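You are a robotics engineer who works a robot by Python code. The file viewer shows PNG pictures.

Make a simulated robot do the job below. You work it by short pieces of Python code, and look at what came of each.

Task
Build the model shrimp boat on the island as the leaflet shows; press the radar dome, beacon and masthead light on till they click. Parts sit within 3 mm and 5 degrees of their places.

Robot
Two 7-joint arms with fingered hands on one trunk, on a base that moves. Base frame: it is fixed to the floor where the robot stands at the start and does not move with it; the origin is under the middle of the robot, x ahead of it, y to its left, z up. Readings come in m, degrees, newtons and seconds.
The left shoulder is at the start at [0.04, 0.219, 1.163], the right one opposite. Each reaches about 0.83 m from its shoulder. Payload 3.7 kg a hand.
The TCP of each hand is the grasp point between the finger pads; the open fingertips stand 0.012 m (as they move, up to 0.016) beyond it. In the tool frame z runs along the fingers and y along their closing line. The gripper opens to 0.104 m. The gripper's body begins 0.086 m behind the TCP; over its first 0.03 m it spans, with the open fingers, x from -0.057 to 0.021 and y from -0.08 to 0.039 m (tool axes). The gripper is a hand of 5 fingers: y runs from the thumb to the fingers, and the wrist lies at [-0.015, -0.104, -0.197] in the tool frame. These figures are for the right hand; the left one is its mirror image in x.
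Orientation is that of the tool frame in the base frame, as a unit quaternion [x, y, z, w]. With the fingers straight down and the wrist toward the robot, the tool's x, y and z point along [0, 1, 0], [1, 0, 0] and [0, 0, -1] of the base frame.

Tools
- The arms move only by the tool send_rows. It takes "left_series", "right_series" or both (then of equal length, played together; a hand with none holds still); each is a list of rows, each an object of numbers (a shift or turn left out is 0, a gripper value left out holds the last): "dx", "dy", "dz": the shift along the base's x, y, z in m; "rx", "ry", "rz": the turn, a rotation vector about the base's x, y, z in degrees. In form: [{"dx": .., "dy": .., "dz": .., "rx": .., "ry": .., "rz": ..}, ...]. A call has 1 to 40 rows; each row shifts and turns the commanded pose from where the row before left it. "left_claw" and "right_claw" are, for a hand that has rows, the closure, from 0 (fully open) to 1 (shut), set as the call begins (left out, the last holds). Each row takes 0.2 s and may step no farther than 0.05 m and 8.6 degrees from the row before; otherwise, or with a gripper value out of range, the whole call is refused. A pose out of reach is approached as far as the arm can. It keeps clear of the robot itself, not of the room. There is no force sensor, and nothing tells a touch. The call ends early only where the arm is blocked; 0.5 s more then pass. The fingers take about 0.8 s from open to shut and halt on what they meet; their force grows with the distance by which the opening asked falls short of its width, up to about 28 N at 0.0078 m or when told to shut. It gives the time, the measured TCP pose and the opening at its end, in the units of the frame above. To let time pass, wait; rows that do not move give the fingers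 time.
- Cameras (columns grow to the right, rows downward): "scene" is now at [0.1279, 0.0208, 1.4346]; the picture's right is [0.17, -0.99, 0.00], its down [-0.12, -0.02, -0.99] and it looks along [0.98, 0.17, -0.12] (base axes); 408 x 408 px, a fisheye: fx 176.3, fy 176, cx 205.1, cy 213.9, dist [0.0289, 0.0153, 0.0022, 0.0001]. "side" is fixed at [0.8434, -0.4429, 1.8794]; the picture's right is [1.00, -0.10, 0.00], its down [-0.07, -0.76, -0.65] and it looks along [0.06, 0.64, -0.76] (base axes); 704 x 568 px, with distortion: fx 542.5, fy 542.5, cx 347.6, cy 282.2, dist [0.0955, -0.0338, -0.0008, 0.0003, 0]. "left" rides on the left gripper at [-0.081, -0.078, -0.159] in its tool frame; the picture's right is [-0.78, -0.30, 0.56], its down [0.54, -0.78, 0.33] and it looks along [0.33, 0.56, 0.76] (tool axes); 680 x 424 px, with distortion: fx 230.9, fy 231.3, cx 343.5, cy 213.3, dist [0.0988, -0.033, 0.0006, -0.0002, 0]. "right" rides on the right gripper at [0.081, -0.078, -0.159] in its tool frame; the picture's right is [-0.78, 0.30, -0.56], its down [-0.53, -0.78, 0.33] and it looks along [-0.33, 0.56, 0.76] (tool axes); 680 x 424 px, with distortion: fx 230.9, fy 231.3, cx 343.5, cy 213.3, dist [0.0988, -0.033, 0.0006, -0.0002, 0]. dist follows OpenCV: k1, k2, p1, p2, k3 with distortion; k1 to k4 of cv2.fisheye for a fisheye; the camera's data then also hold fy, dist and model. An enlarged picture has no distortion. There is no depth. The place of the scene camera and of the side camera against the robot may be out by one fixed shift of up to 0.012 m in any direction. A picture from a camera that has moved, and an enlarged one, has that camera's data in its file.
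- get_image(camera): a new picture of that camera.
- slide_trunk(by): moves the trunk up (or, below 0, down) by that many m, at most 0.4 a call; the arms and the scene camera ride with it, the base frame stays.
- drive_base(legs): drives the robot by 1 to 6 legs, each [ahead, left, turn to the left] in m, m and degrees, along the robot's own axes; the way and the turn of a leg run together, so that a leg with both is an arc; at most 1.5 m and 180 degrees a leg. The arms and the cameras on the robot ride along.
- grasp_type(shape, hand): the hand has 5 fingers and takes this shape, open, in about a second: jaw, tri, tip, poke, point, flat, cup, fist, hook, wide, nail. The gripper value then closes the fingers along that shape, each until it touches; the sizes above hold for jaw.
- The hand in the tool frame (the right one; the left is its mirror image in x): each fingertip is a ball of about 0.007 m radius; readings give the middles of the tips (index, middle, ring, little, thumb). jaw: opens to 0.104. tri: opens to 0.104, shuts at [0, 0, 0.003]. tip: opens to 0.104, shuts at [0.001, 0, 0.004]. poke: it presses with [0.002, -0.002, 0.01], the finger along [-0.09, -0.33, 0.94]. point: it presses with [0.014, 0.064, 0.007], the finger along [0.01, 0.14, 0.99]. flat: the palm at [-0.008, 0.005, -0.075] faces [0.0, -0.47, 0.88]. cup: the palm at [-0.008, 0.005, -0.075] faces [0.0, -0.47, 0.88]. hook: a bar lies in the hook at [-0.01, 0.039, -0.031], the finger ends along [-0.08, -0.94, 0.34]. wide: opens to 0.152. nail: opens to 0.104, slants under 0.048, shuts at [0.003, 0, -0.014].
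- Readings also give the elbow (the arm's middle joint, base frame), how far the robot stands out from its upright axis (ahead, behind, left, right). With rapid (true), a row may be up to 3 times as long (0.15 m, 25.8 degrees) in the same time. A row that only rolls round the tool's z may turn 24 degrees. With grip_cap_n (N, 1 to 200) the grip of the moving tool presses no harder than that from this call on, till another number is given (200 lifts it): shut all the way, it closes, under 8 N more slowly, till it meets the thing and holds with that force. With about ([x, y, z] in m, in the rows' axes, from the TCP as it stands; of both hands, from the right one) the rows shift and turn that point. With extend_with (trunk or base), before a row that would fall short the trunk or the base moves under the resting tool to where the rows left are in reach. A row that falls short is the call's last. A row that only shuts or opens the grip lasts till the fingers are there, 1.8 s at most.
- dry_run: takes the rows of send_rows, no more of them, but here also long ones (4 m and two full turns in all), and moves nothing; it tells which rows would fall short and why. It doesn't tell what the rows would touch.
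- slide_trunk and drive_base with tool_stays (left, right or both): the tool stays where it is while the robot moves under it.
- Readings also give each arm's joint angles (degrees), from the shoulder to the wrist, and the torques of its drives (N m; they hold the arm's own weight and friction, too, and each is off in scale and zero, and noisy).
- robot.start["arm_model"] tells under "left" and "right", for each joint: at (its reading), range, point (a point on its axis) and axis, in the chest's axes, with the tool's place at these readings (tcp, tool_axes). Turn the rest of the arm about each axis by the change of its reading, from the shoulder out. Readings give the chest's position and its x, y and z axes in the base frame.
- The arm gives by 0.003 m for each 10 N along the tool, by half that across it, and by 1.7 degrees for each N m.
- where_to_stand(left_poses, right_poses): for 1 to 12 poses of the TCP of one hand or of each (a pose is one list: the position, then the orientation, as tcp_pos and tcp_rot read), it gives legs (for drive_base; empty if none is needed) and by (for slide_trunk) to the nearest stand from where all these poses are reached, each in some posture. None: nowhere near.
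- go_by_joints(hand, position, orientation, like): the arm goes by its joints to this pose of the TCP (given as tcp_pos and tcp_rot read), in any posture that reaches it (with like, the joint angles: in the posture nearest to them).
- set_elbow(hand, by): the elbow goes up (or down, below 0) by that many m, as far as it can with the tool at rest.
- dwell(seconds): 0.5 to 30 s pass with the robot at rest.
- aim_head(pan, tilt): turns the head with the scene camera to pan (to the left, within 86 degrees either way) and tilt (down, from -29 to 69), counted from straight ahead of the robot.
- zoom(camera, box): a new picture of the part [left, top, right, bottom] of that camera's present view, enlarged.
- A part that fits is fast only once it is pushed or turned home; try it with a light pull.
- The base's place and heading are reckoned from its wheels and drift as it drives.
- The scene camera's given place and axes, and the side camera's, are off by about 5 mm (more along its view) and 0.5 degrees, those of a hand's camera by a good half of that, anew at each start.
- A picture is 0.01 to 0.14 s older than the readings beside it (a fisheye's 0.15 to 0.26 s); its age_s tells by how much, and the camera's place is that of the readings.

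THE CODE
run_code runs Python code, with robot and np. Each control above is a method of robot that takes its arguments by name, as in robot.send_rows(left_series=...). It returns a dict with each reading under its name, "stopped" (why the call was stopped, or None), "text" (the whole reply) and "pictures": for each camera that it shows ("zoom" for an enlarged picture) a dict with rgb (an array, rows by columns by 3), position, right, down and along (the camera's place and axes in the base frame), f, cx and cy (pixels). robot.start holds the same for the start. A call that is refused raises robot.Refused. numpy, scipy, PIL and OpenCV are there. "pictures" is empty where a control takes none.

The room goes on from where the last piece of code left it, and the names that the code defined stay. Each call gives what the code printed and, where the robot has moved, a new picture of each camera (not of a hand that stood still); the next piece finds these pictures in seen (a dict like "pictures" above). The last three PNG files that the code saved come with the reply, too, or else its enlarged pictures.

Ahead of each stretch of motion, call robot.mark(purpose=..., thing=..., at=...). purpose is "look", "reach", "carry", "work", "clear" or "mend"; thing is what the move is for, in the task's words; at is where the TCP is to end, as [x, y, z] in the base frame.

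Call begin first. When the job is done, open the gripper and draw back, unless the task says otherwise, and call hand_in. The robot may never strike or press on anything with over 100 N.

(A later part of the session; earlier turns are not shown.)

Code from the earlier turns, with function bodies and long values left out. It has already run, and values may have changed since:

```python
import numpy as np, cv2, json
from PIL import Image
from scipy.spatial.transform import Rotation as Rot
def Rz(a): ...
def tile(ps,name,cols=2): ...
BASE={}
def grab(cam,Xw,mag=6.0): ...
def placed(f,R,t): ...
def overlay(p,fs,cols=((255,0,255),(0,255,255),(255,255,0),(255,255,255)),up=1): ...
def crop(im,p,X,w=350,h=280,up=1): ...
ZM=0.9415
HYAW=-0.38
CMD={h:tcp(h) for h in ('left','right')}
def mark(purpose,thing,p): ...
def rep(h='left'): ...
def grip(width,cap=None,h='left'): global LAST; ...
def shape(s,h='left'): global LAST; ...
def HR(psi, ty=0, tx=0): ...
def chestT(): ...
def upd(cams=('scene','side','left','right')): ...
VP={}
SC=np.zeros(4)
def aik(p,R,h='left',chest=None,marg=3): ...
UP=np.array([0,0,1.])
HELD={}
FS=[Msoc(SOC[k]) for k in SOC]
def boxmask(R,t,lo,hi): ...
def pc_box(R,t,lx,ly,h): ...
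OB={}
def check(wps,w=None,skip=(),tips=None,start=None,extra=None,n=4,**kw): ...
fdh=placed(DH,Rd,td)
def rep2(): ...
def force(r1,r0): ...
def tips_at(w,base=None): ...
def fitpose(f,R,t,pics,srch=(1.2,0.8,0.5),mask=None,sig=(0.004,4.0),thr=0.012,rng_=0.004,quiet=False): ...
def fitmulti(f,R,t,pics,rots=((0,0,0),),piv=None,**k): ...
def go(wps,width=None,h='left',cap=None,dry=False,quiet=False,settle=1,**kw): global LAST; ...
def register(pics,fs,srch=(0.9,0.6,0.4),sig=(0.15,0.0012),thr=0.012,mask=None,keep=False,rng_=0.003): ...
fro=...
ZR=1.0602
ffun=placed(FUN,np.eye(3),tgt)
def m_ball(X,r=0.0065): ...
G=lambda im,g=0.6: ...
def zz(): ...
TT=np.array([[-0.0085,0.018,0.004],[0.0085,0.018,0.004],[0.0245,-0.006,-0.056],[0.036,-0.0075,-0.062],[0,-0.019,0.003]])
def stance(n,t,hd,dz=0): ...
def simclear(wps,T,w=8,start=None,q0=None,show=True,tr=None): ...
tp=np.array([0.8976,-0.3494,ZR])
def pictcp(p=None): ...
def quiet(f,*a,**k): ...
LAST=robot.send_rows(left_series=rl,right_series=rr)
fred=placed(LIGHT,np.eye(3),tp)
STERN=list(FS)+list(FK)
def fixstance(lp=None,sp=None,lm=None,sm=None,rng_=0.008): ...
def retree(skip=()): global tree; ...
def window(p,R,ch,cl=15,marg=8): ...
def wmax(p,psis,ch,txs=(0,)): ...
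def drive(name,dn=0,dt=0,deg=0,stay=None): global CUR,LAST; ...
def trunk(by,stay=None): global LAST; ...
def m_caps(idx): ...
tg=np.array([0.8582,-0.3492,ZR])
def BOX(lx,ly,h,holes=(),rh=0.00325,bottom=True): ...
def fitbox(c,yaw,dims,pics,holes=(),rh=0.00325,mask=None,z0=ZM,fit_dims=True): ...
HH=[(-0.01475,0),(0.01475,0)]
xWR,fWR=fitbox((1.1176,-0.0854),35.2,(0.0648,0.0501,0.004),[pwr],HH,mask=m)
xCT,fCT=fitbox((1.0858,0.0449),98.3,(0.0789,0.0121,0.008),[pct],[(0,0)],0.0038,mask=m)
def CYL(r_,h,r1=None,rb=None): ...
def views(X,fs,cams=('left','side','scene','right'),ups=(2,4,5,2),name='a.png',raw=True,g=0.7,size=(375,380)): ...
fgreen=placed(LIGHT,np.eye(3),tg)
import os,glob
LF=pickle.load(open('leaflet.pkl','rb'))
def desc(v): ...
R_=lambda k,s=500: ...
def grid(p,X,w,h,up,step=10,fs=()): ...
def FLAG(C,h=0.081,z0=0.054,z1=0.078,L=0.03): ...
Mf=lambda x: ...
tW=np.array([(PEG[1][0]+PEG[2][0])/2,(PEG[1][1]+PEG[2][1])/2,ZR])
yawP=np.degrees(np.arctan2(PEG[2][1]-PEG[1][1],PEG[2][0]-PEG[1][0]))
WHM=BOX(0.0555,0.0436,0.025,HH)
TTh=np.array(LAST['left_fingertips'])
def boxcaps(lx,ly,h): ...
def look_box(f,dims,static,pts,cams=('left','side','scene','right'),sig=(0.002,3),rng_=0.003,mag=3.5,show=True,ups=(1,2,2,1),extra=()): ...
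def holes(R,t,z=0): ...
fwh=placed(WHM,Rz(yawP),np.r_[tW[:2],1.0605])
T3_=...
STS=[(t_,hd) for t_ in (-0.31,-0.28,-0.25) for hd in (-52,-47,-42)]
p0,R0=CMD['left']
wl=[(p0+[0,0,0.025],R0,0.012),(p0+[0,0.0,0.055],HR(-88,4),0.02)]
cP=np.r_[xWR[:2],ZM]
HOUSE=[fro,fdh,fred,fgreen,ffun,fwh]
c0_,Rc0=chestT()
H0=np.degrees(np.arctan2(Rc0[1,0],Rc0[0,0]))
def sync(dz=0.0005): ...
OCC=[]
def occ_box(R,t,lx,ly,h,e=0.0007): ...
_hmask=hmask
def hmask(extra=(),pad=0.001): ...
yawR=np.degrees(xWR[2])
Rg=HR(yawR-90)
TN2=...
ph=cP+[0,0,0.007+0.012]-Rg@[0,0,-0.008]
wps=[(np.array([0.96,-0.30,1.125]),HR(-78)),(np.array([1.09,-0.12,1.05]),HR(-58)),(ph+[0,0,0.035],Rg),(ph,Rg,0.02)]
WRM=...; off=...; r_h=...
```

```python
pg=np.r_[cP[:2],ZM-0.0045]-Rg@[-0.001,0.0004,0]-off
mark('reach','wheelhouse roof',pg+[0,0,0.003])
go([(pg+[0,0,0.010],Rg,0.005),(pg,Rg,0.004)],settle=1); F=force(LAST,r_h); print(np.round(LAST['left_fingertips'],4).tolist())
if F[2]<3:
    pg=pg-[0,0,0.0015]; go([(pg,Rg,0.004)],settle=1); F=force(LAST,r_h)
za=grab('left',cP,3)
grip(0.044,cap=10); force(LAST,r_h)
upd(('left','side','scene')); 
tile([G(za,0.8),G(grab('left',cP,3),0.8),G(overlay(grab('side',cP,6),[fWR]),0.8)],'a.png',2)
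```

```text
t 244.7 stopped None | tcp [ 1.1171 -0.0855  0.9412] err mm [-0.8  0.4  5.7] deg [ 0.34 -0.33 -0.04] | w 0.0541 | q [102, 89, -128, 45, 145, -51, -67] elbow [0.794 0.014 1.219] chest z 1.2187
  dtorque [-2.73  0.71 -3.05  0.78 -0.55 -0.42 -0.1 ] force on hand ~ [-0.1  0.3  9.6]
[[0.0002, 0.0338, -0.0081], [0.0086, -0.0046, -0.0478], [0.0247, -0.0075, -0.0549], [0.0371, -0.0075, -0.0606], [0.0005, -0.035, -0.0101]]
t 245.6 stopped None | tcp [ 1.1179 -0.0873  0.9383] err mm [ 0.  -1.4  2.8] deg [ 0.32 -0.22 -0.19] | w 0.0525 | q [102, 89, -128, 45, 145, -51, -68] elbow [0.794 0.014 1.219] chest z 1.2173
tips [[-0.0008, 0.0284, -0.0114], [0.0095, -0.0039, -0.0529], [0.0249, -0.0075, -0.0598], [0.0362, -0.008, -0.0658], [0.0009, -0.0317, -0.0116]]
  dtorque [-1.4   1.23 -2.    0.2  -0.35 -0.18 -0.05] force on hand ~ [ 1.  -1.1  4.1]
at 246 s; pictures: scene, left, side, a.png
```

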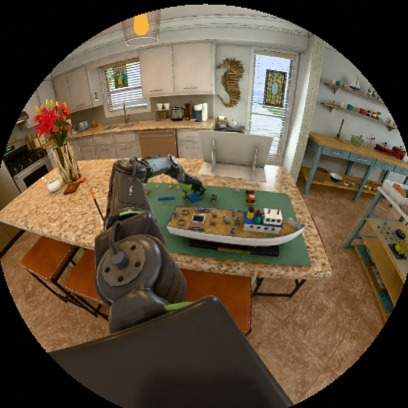

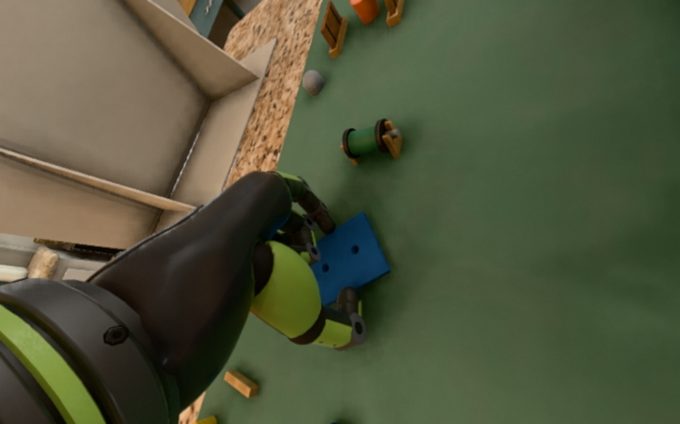

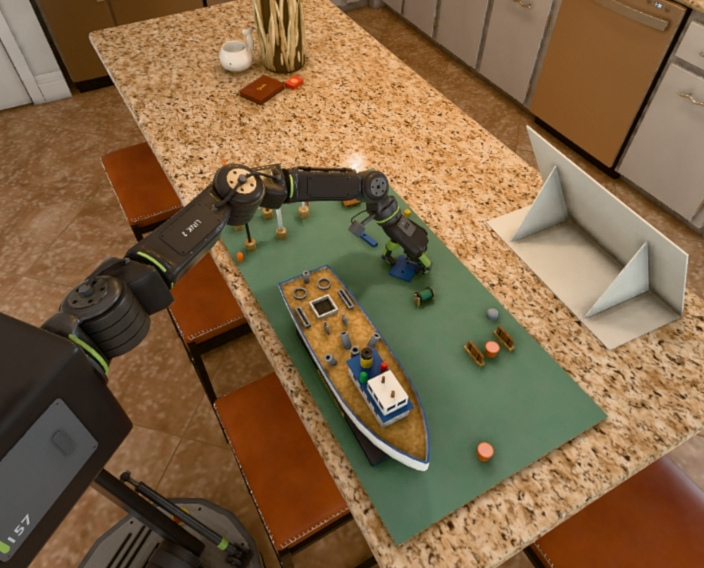

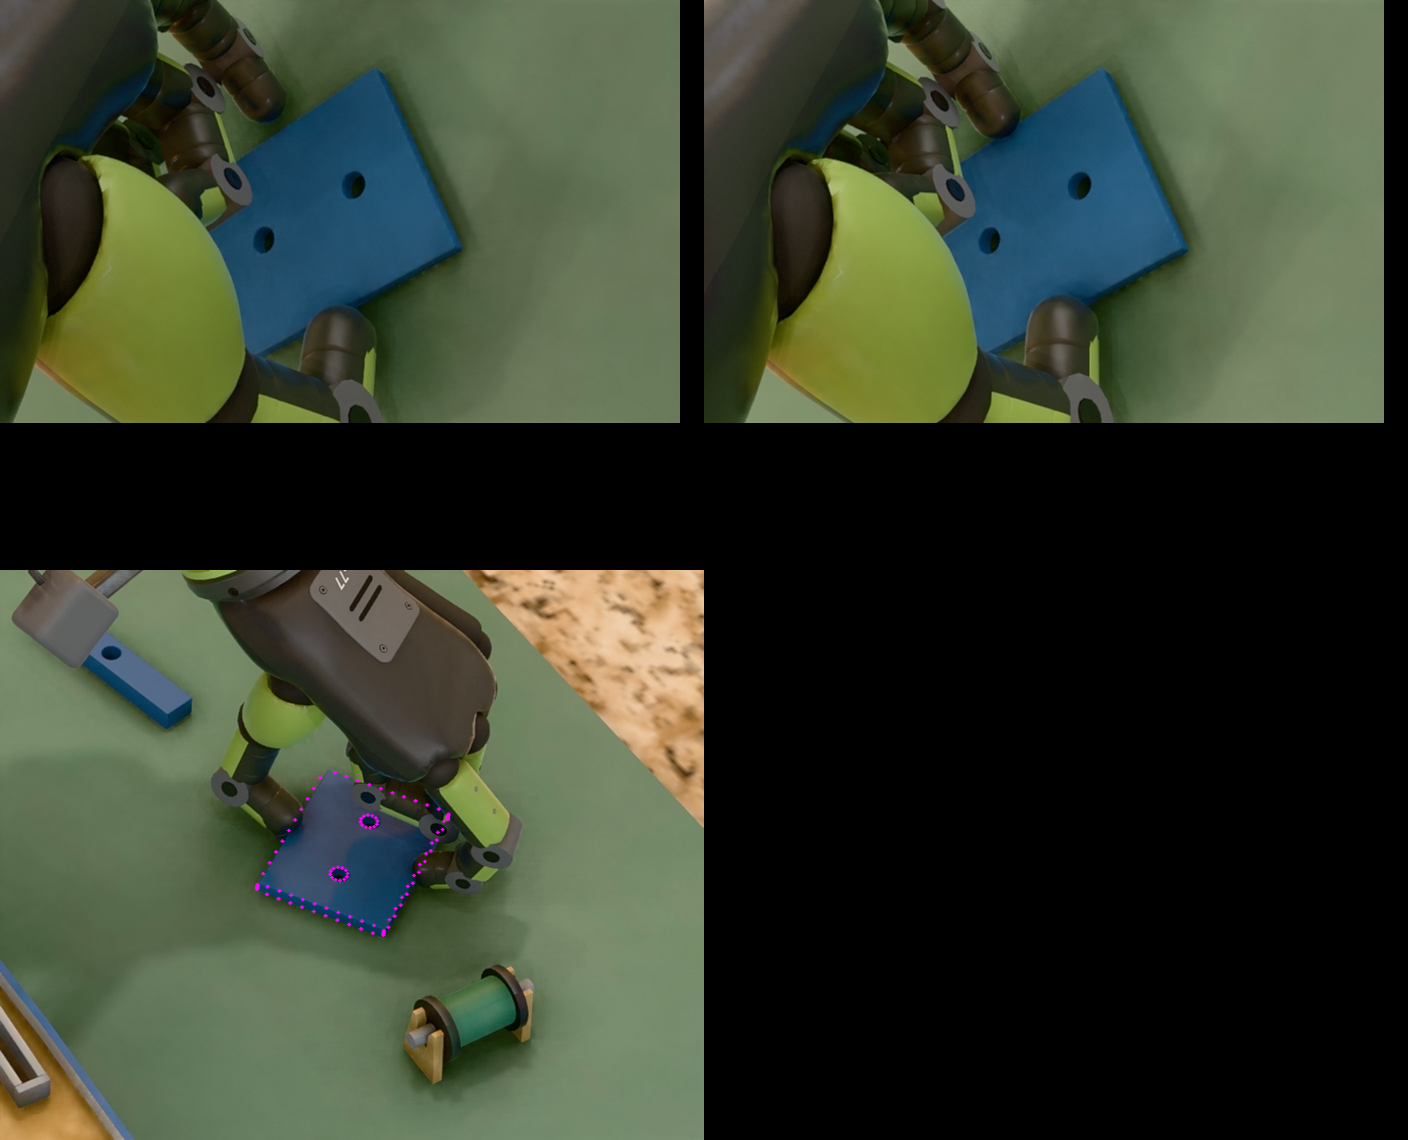

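```python
mark('carry','wheelhouse roof',pg+0.016*UP)
go([(pg+[0,0,0.016],Rg,0.005)],settle=1); print(np.round(LAST['left_fingertips'],4).tolist())
upd(); m=hmask(); X=cP+0.012*UP
pl=grab('left',X,3); register([grab('left',np.r_[xCT[:2],ZM],3)],[fCT],mask=m,sig=(0.05,0.001)) ; pT,RT=pictcp()
psd=grab('side',X,6); psn=grab('scene',X,6)
R2,t2=fitpose(WRM,Rz(yawR),cP+[0,0,0.011],[pl,psd],mask=m,sig=(0.003,5),rng_=0.005)
HELD['R']=RT.T@R2; HELD['t']=RT.T@(t2-pT); print(HELD['t'])
tile([G(overlay(p,[placed(WRM,R2,t2)]),0.8) for p in (pl,psd,psn)],'a.png',2)
```

```text
t 247.3 stopped None | tcp [ 1.1182 -0.0864  0.9505] err mm [ 0.3 -0.6 -1.1] deg [ 0.43 -0.2  -0.29] | w 0.0516 | q [104, 91, -125, 47, 138, -53, -64] elbow [0.789 0.019 1.218] chest z 1.2181
[[-0.0008, 0.0284, -0.0114], [0.0088, -0.0028, -0.0566], [0.025, -0.0044, -0.0637], [0.036, -0.0068, -0.0699], [-0.0005, -0.0303, -0.012]]
  reg ('left', 67) inl 27/27 things seemed off by [0.3 1.3 1.1] rot [-0. -0. -0.]
  fit: [('left', 35, 52, 0.1), ('side', 42, 64, 0.27)]
  pose [ 1.1183 -0.0868  0.9492] moved [ 1.  -1.1 -3.3] [ 2.49 -2.37  0.62] | yaw 35.75 up [-2.35 -2.51]
[ 0.     -0.0002  0.0035]
at 247 s; pictures: scene, left, side, a.png
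```

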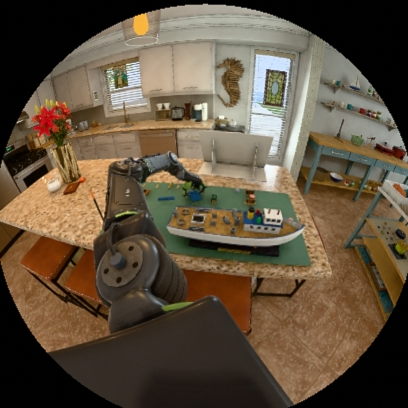

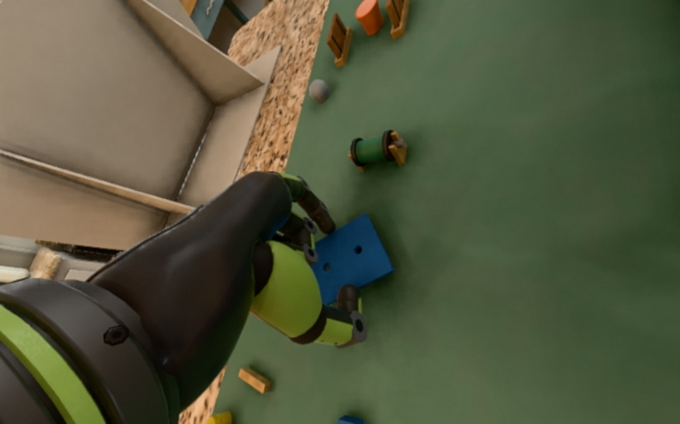

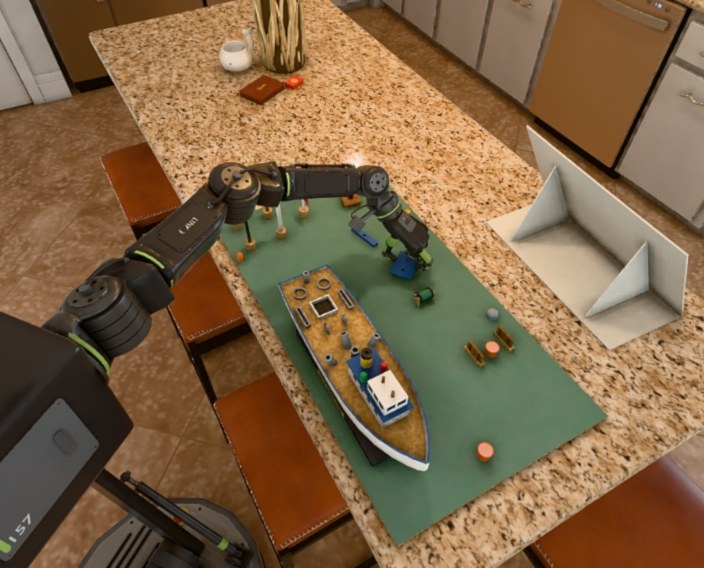

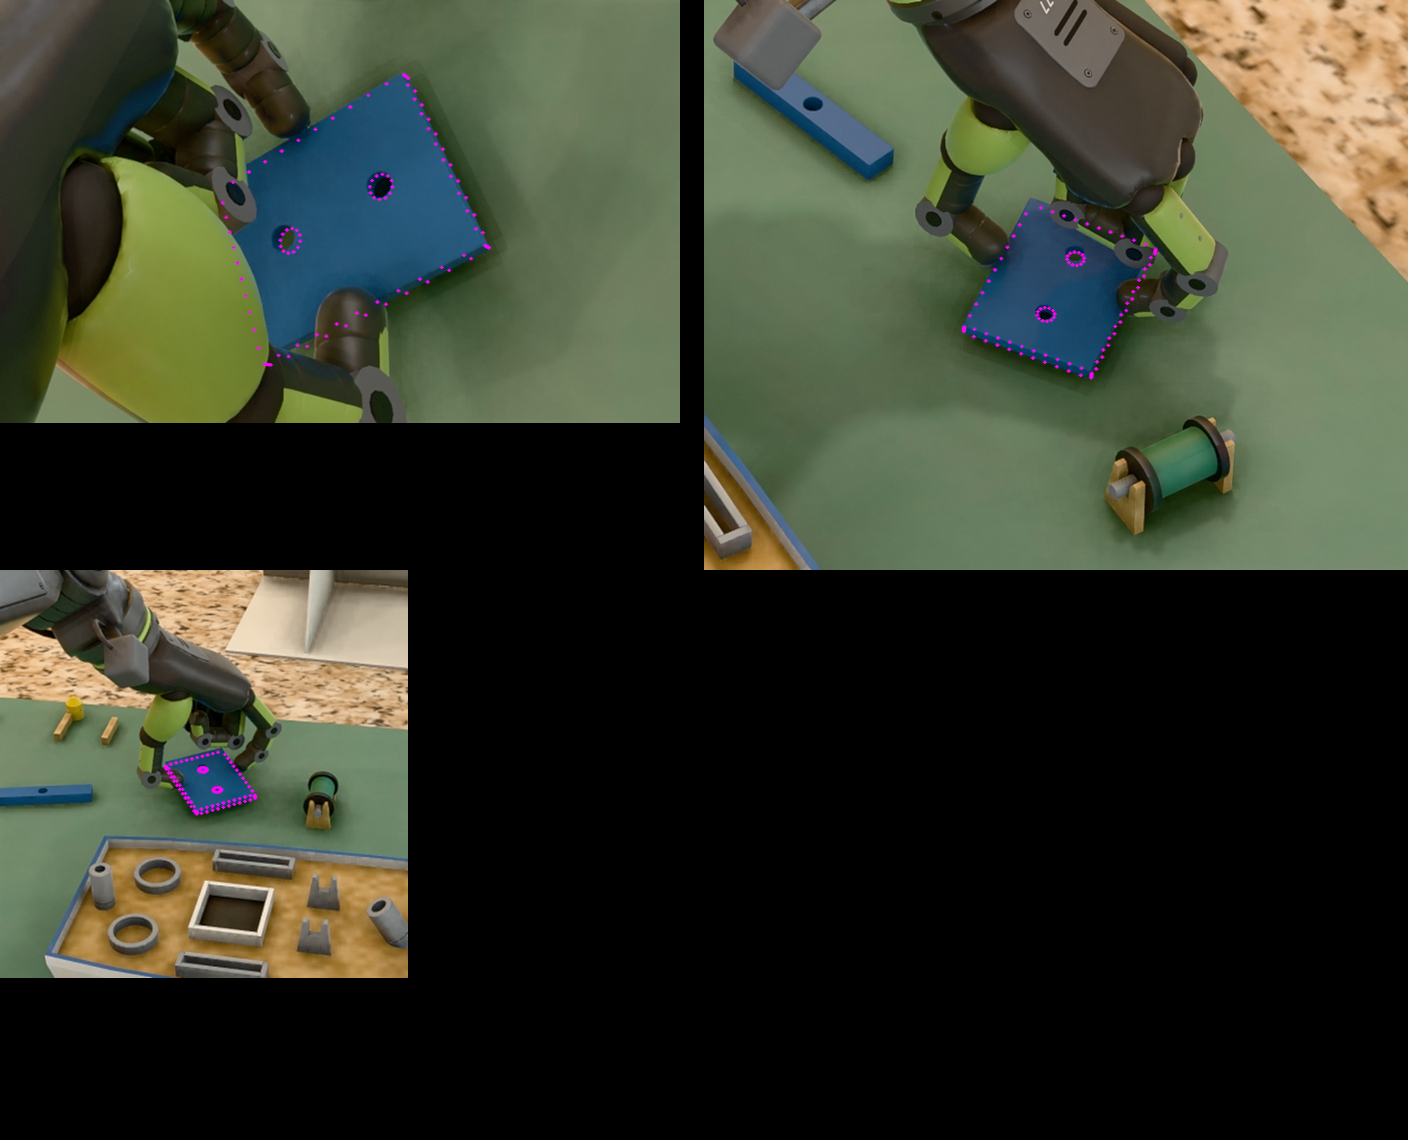

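```python
upd(); m=hmask(); pT,RT=pictcp(); X=cP+0.012*UP
pl=grab('left',X,3.5); psd=grab('side',X,6); psn=grab('scene',X,6)
register([psn],STERN,mask=m)
ay=Rg[:,1]
R2,t2=fitmulti(WRM,Rz(yawR),cP+[0.001,-0.001,0.012],[pl,psd,psn],rots=[tuple(a*ay) for a in (-16,-12,-8,-4,0,4,8,12,16)],mask=m,sig=(0.003,5),rng_=0.004)
print(RT.T@(t2-pT), 'corner heights',[round(1000*((t2+R2@[sx*0.0325,sy*0.0255,0])[2]-ZM),1) for sx in(-1,1) for sy in (-1,1)])
tile([G(overlay(pl,[placed(WRM,R2,t2)]),0.7),G(crop(overlay(psd,[placed(WRM,R2,t2)],up=2),psd,X,680,424,2),0.7),G(crop(overlay(psn,[placed(WRM,R2,t2)],up=4),psn,X,680,424,4),0.7),G(crop(overlay(psn,[],up=4),psn,X,680,424,4),0.6)],'a.png',2)
```

```text
reg ('scene', 68) inl 223/224 things seemed off by [ 0.1  0.6 -0.2] rot [ 0.01  0.01 -0.01]
  scores [0.17, 0.19, 0.27, 0.33, 0.35, 0.49, 0.5, 0.5, 0.45]
  fit: [('left', 48, 57, 0.14), ('side', 42, 58, 0.27), ('scene', 57, 77, 0.51)]
  pose [ 1.1187 -0.0855  0.9522] moved [-0.  0.  0.] [0.1  0.01 0.03] | yaw 36.13 up [-8.23 -7.6 ]
[ 0.0001 -0.0001  0.0016] corner heights [np.float64(3.8), np.float64(5.0), np.float64(16.5), np.float64(17.6)]
at 247 s; pictures: a.png
```

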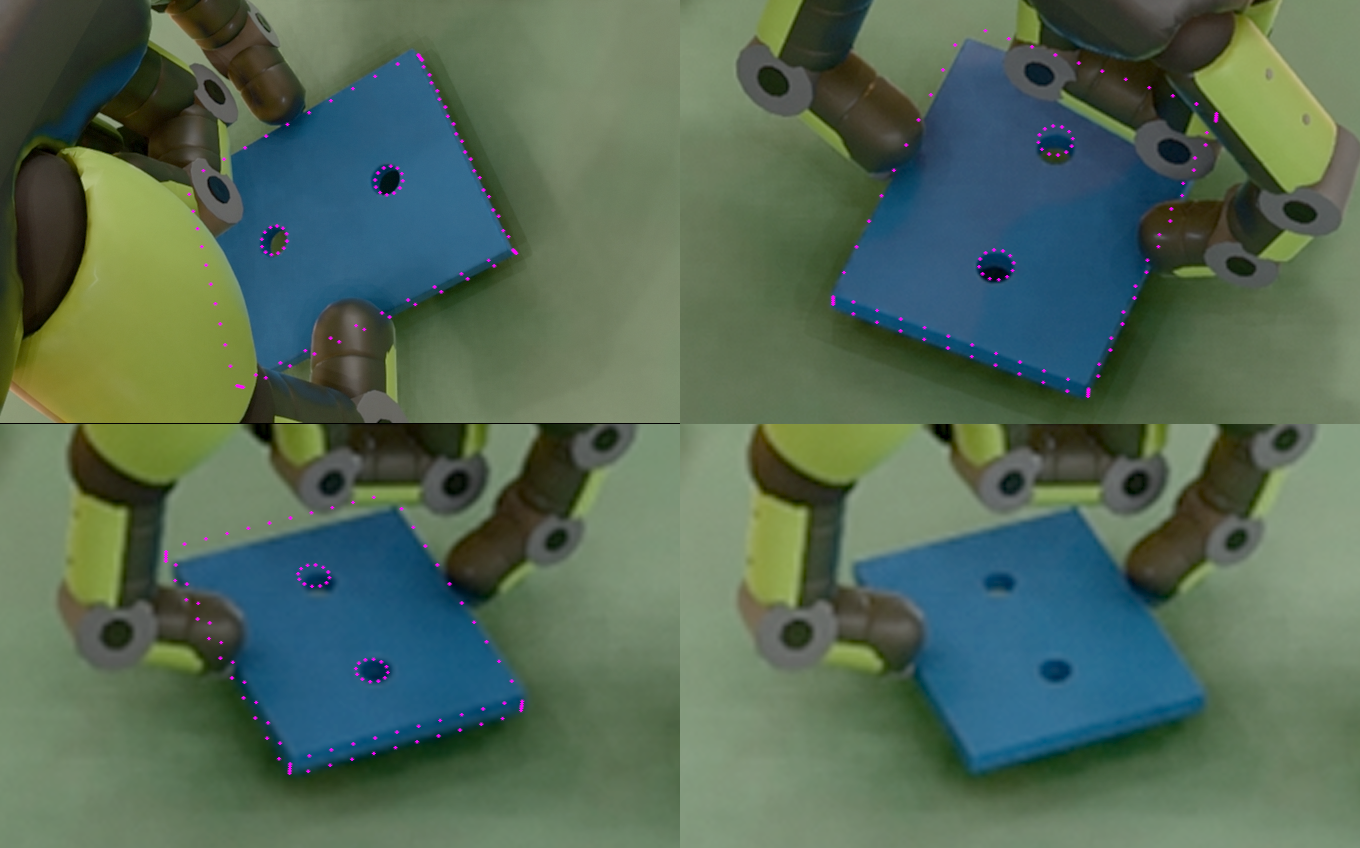

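```python
R2,t2=fitmulti(WRM,Rz(yawR),cP+[0.001,-0.001,0.011],[psd,psn],rots=[tuple(a*ay) for a in (0,4,8,12)],mask=hmask(pad=-0.002),sig=(0.003,5),rng_=0.004)
print('corner heights',[round(1000*((t2+R2@[sx*0.0325,sy*0.0255,0])[2]-ZM),1) for sx in(-1,1) for sy in (-1,1)])
print(('left',68) in VP, pl['vid'])
register([pl],[placed(WRM,R2,t2)],mask=m,sig=(0.1,0.003),rng_=0.005); pT,RT=pictcp(); print(pT-CMD['left'][0],RT.T@(t2-pT))
tile([G(overlay(pl,[placed(WRM,R2,t2)]),0.7),G(crop(overlay(psd,[placed(WRM,R2,t2)],up=2),psd,X,680,424,2),0.7),G(crop(overlay(psn,[placed(WRM,R2,t2)],up=4),psn,X,680,424,4),0.7)],'a.png',2)
```

```text
scores [0.57, 0.58, 0.58, 0.58]
  fit: [('side', 71, 78, 0.13), ('scene', 77, 89, 0.35)]
  pose [ 1.1179 -0.0866  0.9516] moved [0. 0. 0.] [ 0.   -0.01 -0.  ] | yaw 35.73 up [-5.49 -4.55]
corner heights [np.float64(5.8), np.float64(6.3), np.float64(13.9), np.float64(14.3)]
False ('left', 68)
  reg ('left', 68) inl 57/58 things seemed off by [0.  1.3 2.2] rot [-0. -0.  0.]
[ 0.0008 -0.0011 -0.    ] [-0.0005 -0.0007 -0.0001]
at 247 s; pictures: a.png
```

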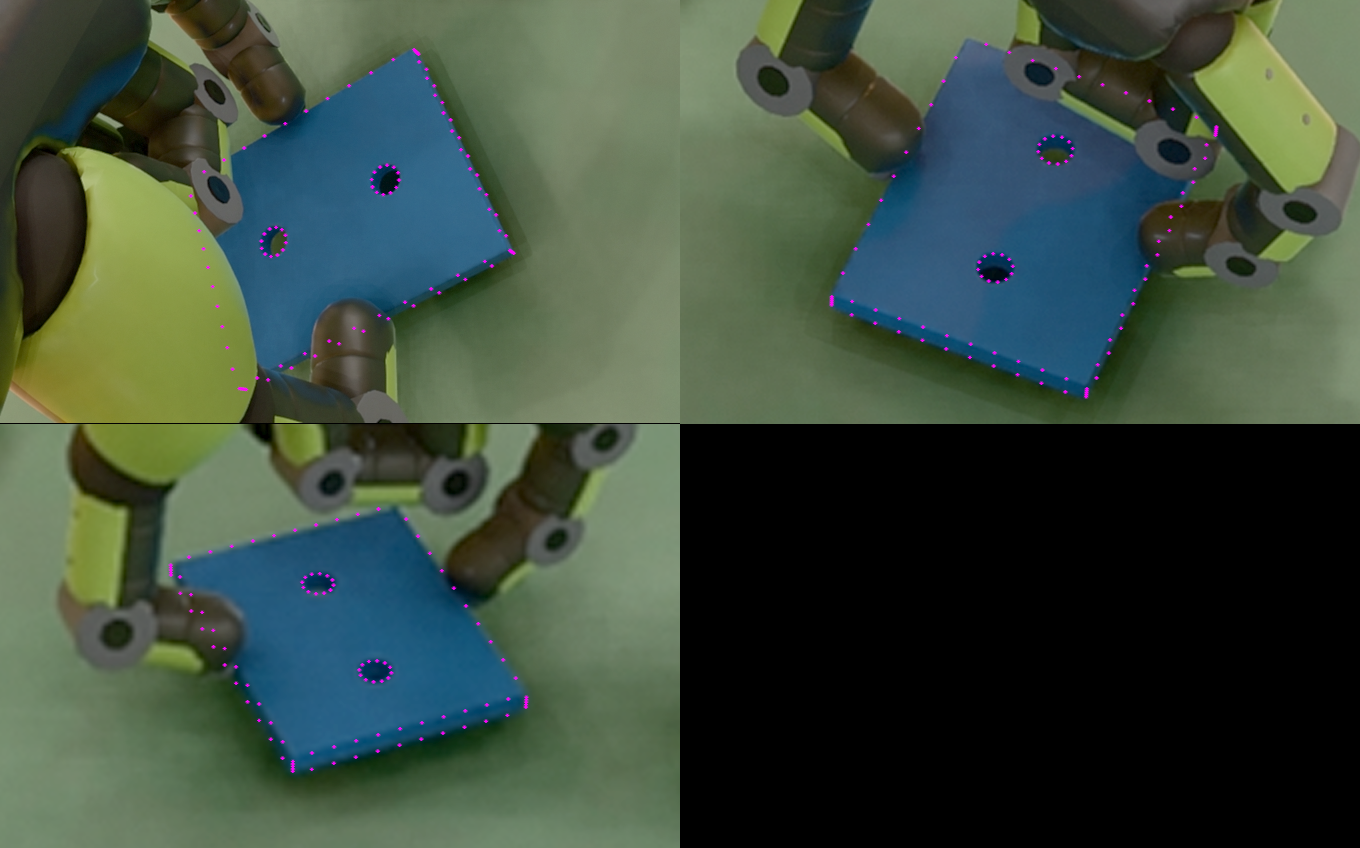

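```python
HELD['R']=RT.T@R2; HELD['t']=RT.T@(t2-pT)
pa=pl
LAST=robot.dwell(seconds=2.0); rep(); print(np.round(LAST['left_fingertips'],4).tolist())
upd(); pl=grab('left',X,3.5); psd=grab('side',X,6); psn=grab('scene',X,6); quiet(register,[psn],STERN,mask=m)
R3,t3=fitpose(WRM,R2,t2,[psd,psn],mask=hmask(pad=-0.002),sig=(0.003,5),rng_=0.003)
tile([G(pa,0.7),G(pl,0.7),G(crop(overlay(psd,[],up=3),psd,X+[0.015,-0.02,0],680,424,3),0.55),G(crop(overlay(psd,[],up=3),psd,X-[0.015,-0.02,0],680,424,3),0.55)],'a.png',2)
```

```text
t 249.3 stopped None | tcp [ 1.1182 -0.0865  0.9504] err mm [ 0.2 -0.6 -1.2] deg [ 0.43 -0.2  -0.29] | w 0.0433 | q [104, 90, -125, 47, 138, -53, -64] elbow [0.789 0.019 1.218] chest z 1.2181
[[-0.0015, 0.0289, -0.0134], [0.0085, -0.0043, -0.0467], [0.0248, -0.0068, -0.0567], [0.0363, -0.0081, -0.063], [-0.0017, -0.0308, -0.0149]]
  fit: [('side', 58, 67, 0.08), ('scene', 53, 71, 0.25)]
  pose [ 1.1163 -0.0827  0.9414] moved [ -1.6   3.9 -10.2] [-3.99  4.37  0.  ] | yaw 35.78 up [-1.12 -0.58]
at 249 s; pictures: scene, left, side, a.png
```

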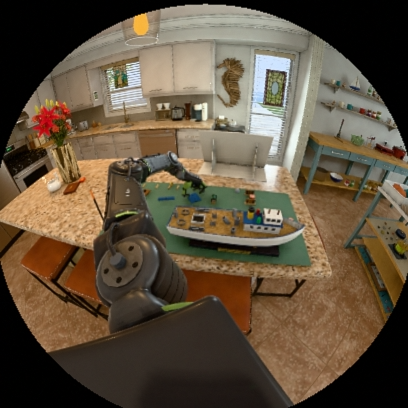

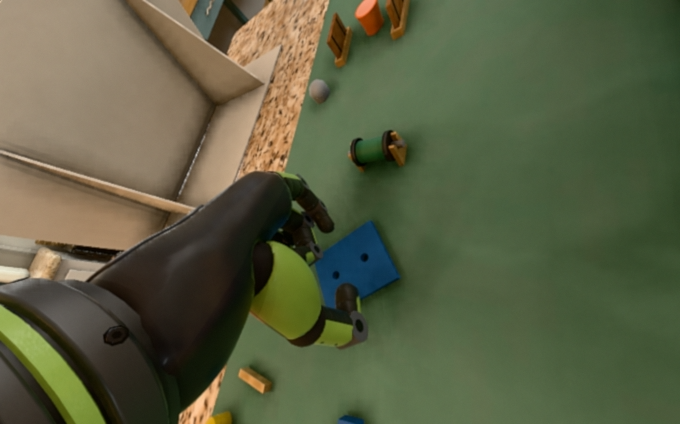

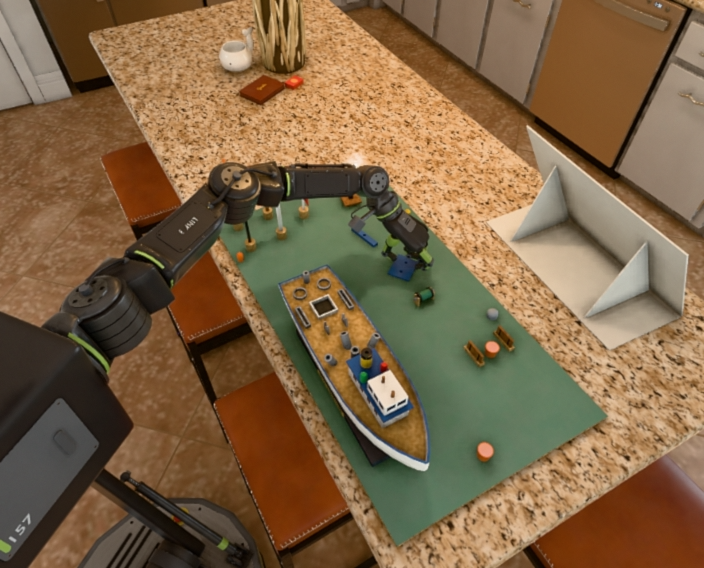

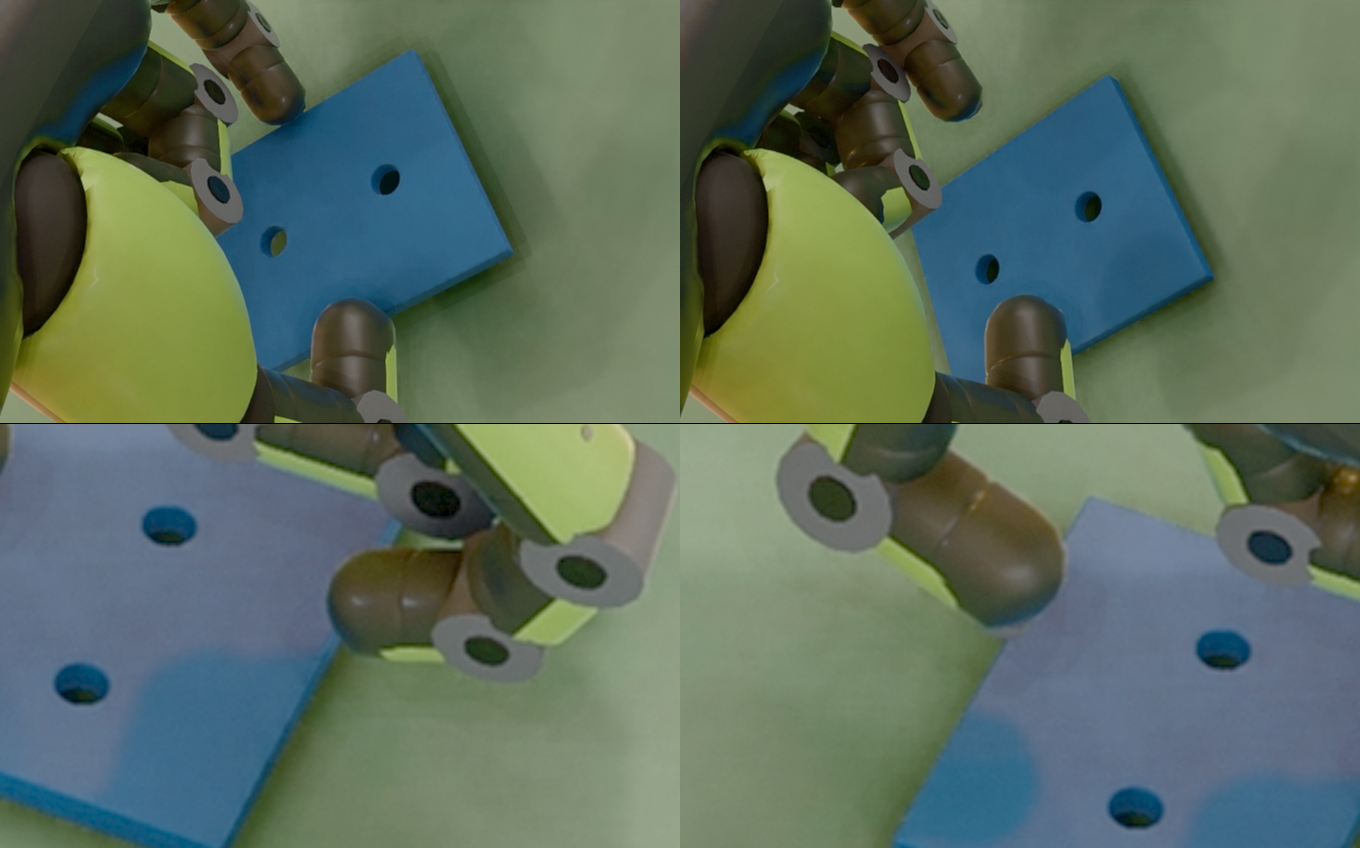

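```python
fl=sorted(glob.glob('pics/*.png'),key=lambda f:int(os.path.basename(f).split('_')[0])); print(len(fl),fl[-1])
def blue(f):
    im=np.array(Image.open(f).convert('RGB')).astype(int); return ((im[...,2]>im[...,0]+35)&(im[...,2]>im[...,1]+10)).mean()
sel=[f for f in fl if 150<int(os.path.basename(f).split('_')[0])<480 and 'zoom' in f and blue(f)>0.10]
ims=[]
for f in sel[:48]:
    im=cv2.resize(np.array(Image.open(f).convert('RGB')),(245,160)); cv2.putText(im,os.path.basename(f)[:3],(5,20),0,0.7,(255,0,255),2); ims.append(im)
print(len(sel)); tile(ims,'a.png',6)
```

```text
1237 pics/1116_side.png
81
at 249 s; pictures: a.png
```

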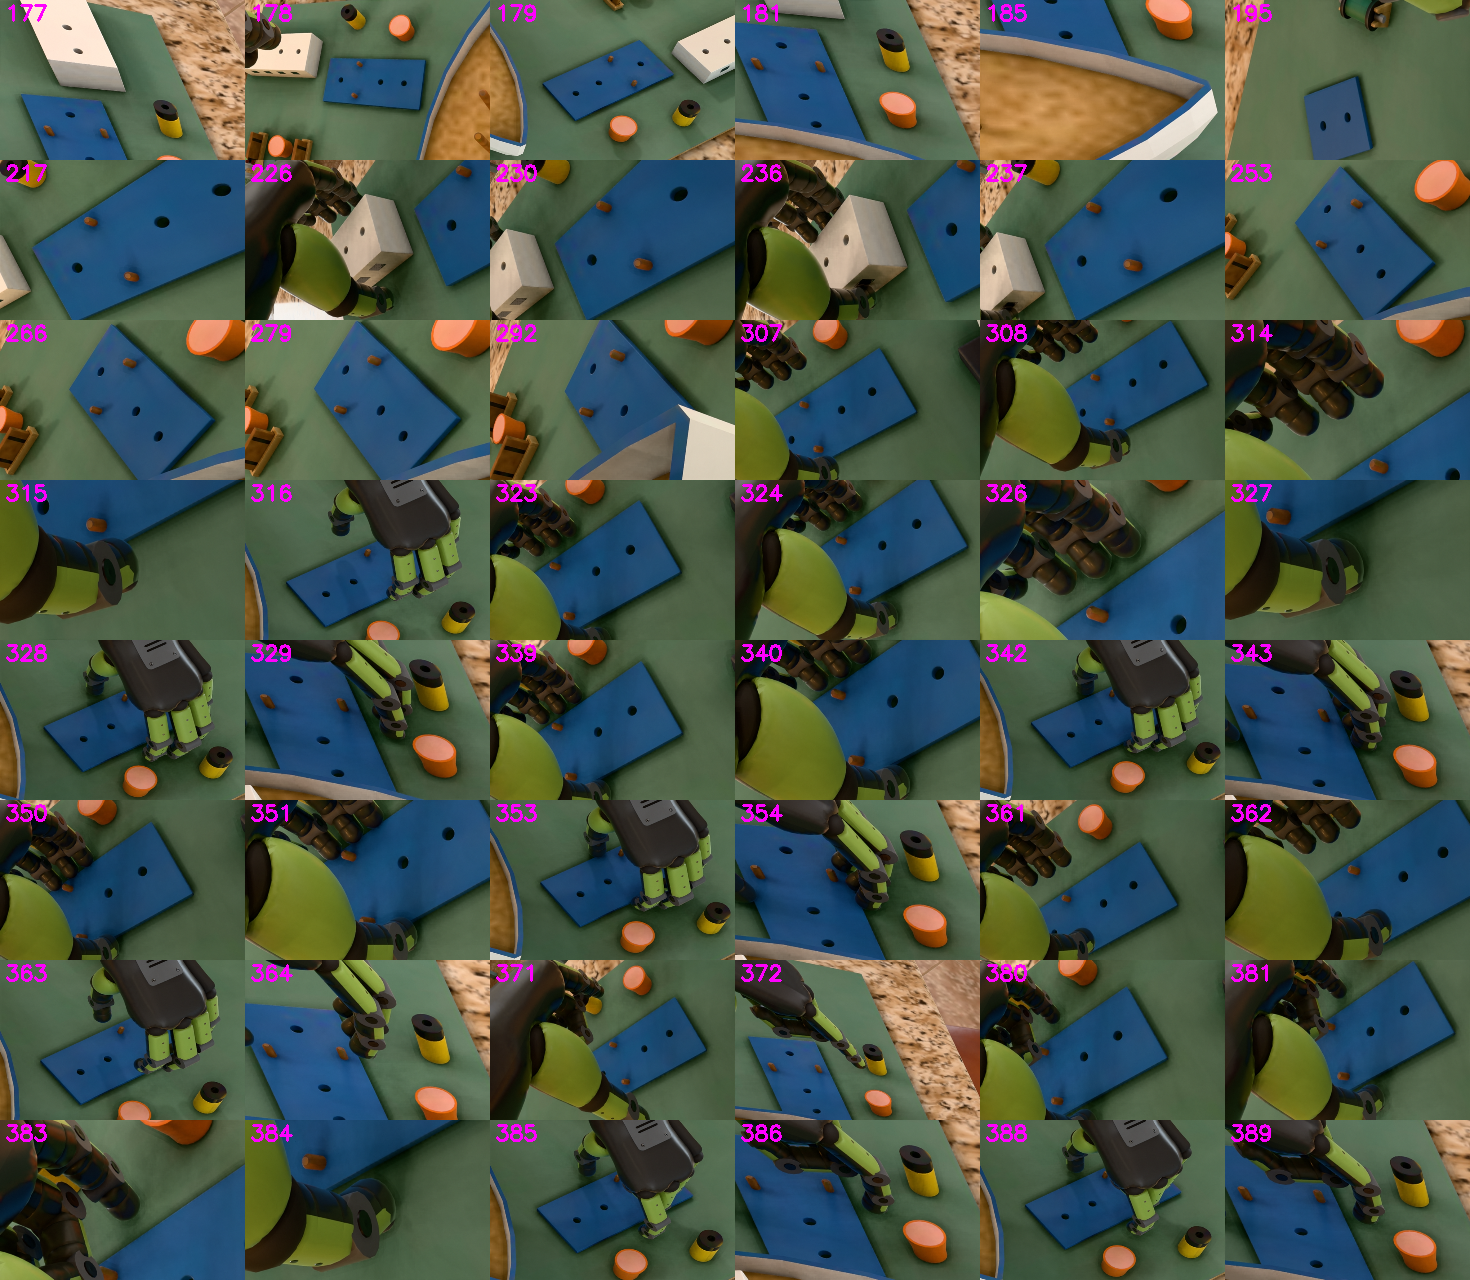

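```python
import inspect
upd()
from PIL import Image
Image.fromarray(BASE['side']['rgb']).save('s.png'); Image.fromarray(BASE['left']['rgb']).save('l.png')
print(LAST['left_fingertips'],LAST['left_gripper_width'])
print(TN2, TT, TTh)
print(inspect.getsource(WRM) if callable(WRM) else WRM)
```

```text
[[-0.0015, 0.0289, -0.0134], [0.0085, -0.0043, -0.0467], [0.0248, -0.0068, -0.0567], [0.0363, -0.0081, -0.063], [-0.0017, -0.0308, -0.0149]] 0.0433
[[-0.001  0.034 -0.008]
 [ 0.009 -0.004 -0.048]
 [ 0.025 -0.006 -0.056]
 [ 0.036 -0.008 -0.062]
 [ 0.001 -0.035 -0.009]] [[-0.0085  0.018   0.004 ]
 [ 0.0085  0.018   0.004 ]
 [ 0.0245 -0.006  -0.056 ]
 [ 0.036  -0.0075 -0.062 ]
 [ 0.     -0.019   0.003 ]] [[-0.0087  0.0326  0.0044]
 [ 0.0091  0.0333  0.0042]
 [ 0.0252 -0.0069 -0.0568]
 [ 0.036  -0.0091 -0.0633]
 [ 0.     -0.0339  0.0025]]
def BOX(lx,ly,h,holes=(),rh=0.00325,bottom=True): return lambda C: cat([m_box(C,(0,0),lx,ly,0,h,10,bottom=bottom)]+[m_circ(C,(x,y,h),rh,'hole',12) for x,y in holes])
at 249 s; pictures: s.png, l.png
```

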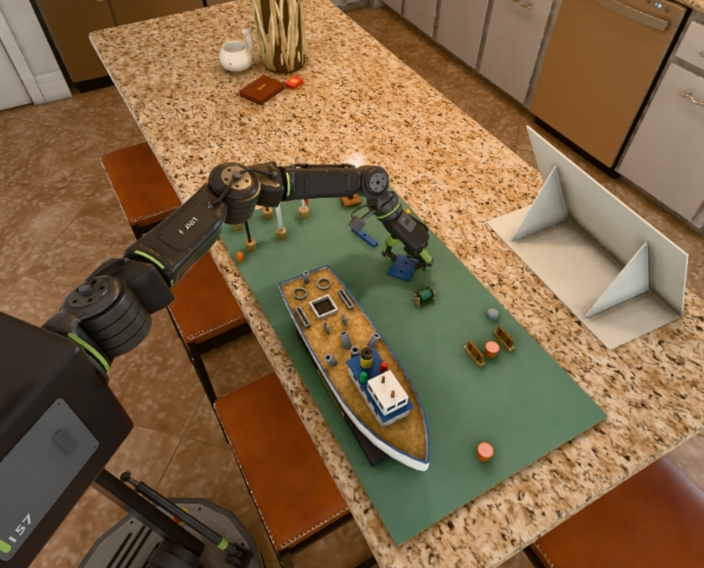

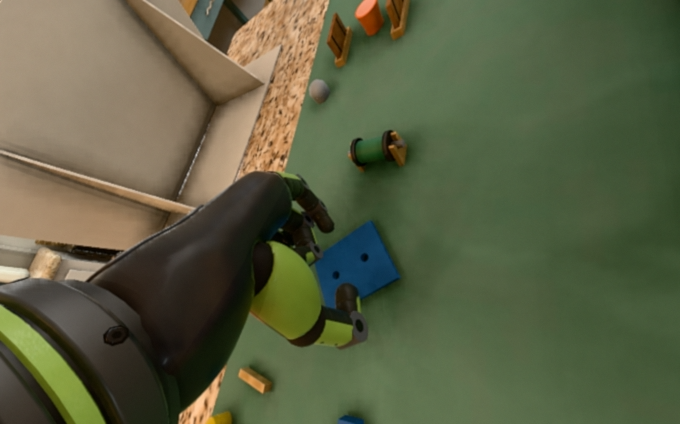

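```python
import os,glob
fs=sorted(glob.glob('pics/*'),key=lambda s:int(os.path.basename(s).split('_')[0])); print(len(fs)); print([os.path.basename(f) for f in fs if 375<=int(os.path.basename(f).split('_')[0])<=440])
print(LF.keys())
ims=[np.array(Image.open(f))[:,:,:3] for f in fs if 390<=int(os.path.basename(f).split('_')[0])<=412]
import cv2
ims=[cv2.resize(i,(340,212)) for i in ims]
tile([G(i,0.7) for i in ims],'a.png',4)
```

```text
2482
['376_scene.png', '376_scene.json', '377_side.png', '377_side.json', '378_left.json', '378_left.png', '379_right.png', '379_right.json', '380_zoom.png', '380_zoom.json', '381_zoom.png', '381_zoom.json', '382_zoom.png', '382_zoom.json', '383_zoom.png', '383_zoom.json', '384_zoom.png', '384_zoom.json', '385_zoom.png', '385_zoom.json', '386_zoom.json', '386_zoom.png', '387_scene.json', '387_right.json', '387_side.png', '387_left.png', '387_scene.png', '387_side.json', '387_right.png', '387_left.json', '388_zoom.png', '388_zoom.json', '389_zoom.json', '389_zoom.png', '391_right.json', '391_side.png', '391_scene.json', '391_left.json', '391_right.png', '391_left.png', '391_side.json', '391_scene.png', '393_scene.json', '393_scene.png', '394_side.png', '394_side.json', '395_left.png', '395_left.json', '396_right.json', '396_right.png', '397_zoom.json', '397_zoom.png', '398_zoom.json', '398_zoom.png', '399_zoom.json', '399_zoom.png', '400_zoom.png', '400_zoom.json', '401_left.png', '401_scene.json', '401_scene.png', '401_side.json', '401_side.png', '401_right.json', '401_right.png', '401_left.json', '402_zoom.png', '402_zoom.json', '403_zoom.png', '403_zoom.json', '404_zoom.png', '404_zoom.json', '406_scene.png', '406_scene.json', '407_side.json', '407_side.png', '408_left.json', '408_left.png', '409_right.json', '409_right.png', '410_zoom.json',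 '410_zoom.png', '411_zoom.json', '411_zoom.png', '412_zoom.json', '412_zoom.png', '413_zoom.json', '413_zoom.png', '414_zoom.json', '414_zoom.png', '415_zoom.json', '415_zoom.png', '416_zoom.json', '416_zoom.png', '417_side.json', '417_right.png', '417_left.json', '417_scene.json', '417_scene.png', '417_left.png', '417_right.json', '417_side.png', '420_scene.json', '420_scene.png', '421_side.json', '421_side.png', '422_left.png', '422_left.json', '423_right.json', '423_right.png', '424_zoom.json', '424_zoom.png', '425_zoom.png', '425_zoom.json', '426_zoom.png', '426_zoom.json', '427_zoom.png', '427_zoom.json', '428_zoom.png', '428_zoom.json', '429_zoom.json', '429_zoom.png', '430_zoom.json', '430_zoom.png', '431_side.json', '431_left.json', '431_scene.png', '431_side.png', '431_left.png', '431_scene.json', '431_right.json', '431_right.png', '433_scene.png', '433_scene.json', '434_side.png', '434_side.json', '435_left.png', '435_left.json', '436_right.png', '436_right.json', '437_zoom.png', '437_zoom.json', '438_zoom.png', '438_zoom.json', '439_zoom.json', '439_zoom.png', '440_zoom.png', '440_zoom.json']
dict_keys([('scene', 0, 0), ('right', 0, 0), ('scene', 0, 1), ('right', 0, 1), ('scene', 0, 2), ('right', 0, 2), ('scene', 0, 3), ('right', 0, 3), ('scene', 0, 4), ('right', 0, 4), ('scene', 1, 0), ('right', 1, 0), ('scene', 1, 1), ('right', 1, 1), ('scene', 1, 2), ('right', 1, 2), ('scene', 1, 3), ('right', 1, 3), ('scene', 1, 4), ('right', 1, 4), ('scene', 2, 0), ('right', 2, 0), ('scene', 2, 1), ('right', 2, 1), ('scene', 2, 2), ('right', 2, 2), ('scene', 2, 3), ('right', 2, 3), ('scene', 2, 4), ('right', 2, 4)])
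Traceback (most recent call last):
  File "code188", line 4, in <module>
    ims=[np.array(Image.open(f))[:,:,:3] for f in fs if 390<=int(os.path.basename(f).split('_')[0])<=412]
                  ~~~~~~~~~~^^^
PIL.UnidentifiedImageError: cannot identify image file 'pics/391_right.json'
at 249 s; pictures: none, as the robot has not moved
```

```python
import cv2
ff=[f for f in fs if f.endswith('zoom.png') and 384<=int(os.path.basename(f).split('_')[0])<=430]
ims=[]
for f in ff:
    i=cv2.resize(np.array(Image.open(f))[:,:,:3],(360,226)); i=np.ascontiguousarray(G(i,0.7)); cv2.putText(i,os.path.basename(f)[:3],(5,20),0,0.6,(255,255,0),2); ims.append(i)
tile(ims,'a.png',4)
tile([cv2.resize(np.array(LF[('right',r,c)]),None,fx=1,fy=1) for r,c in [(1,0),(1,1),(1,2),(1,3)]],'b.png',4)
```

```text
at 249 s; pictures: a.png
```

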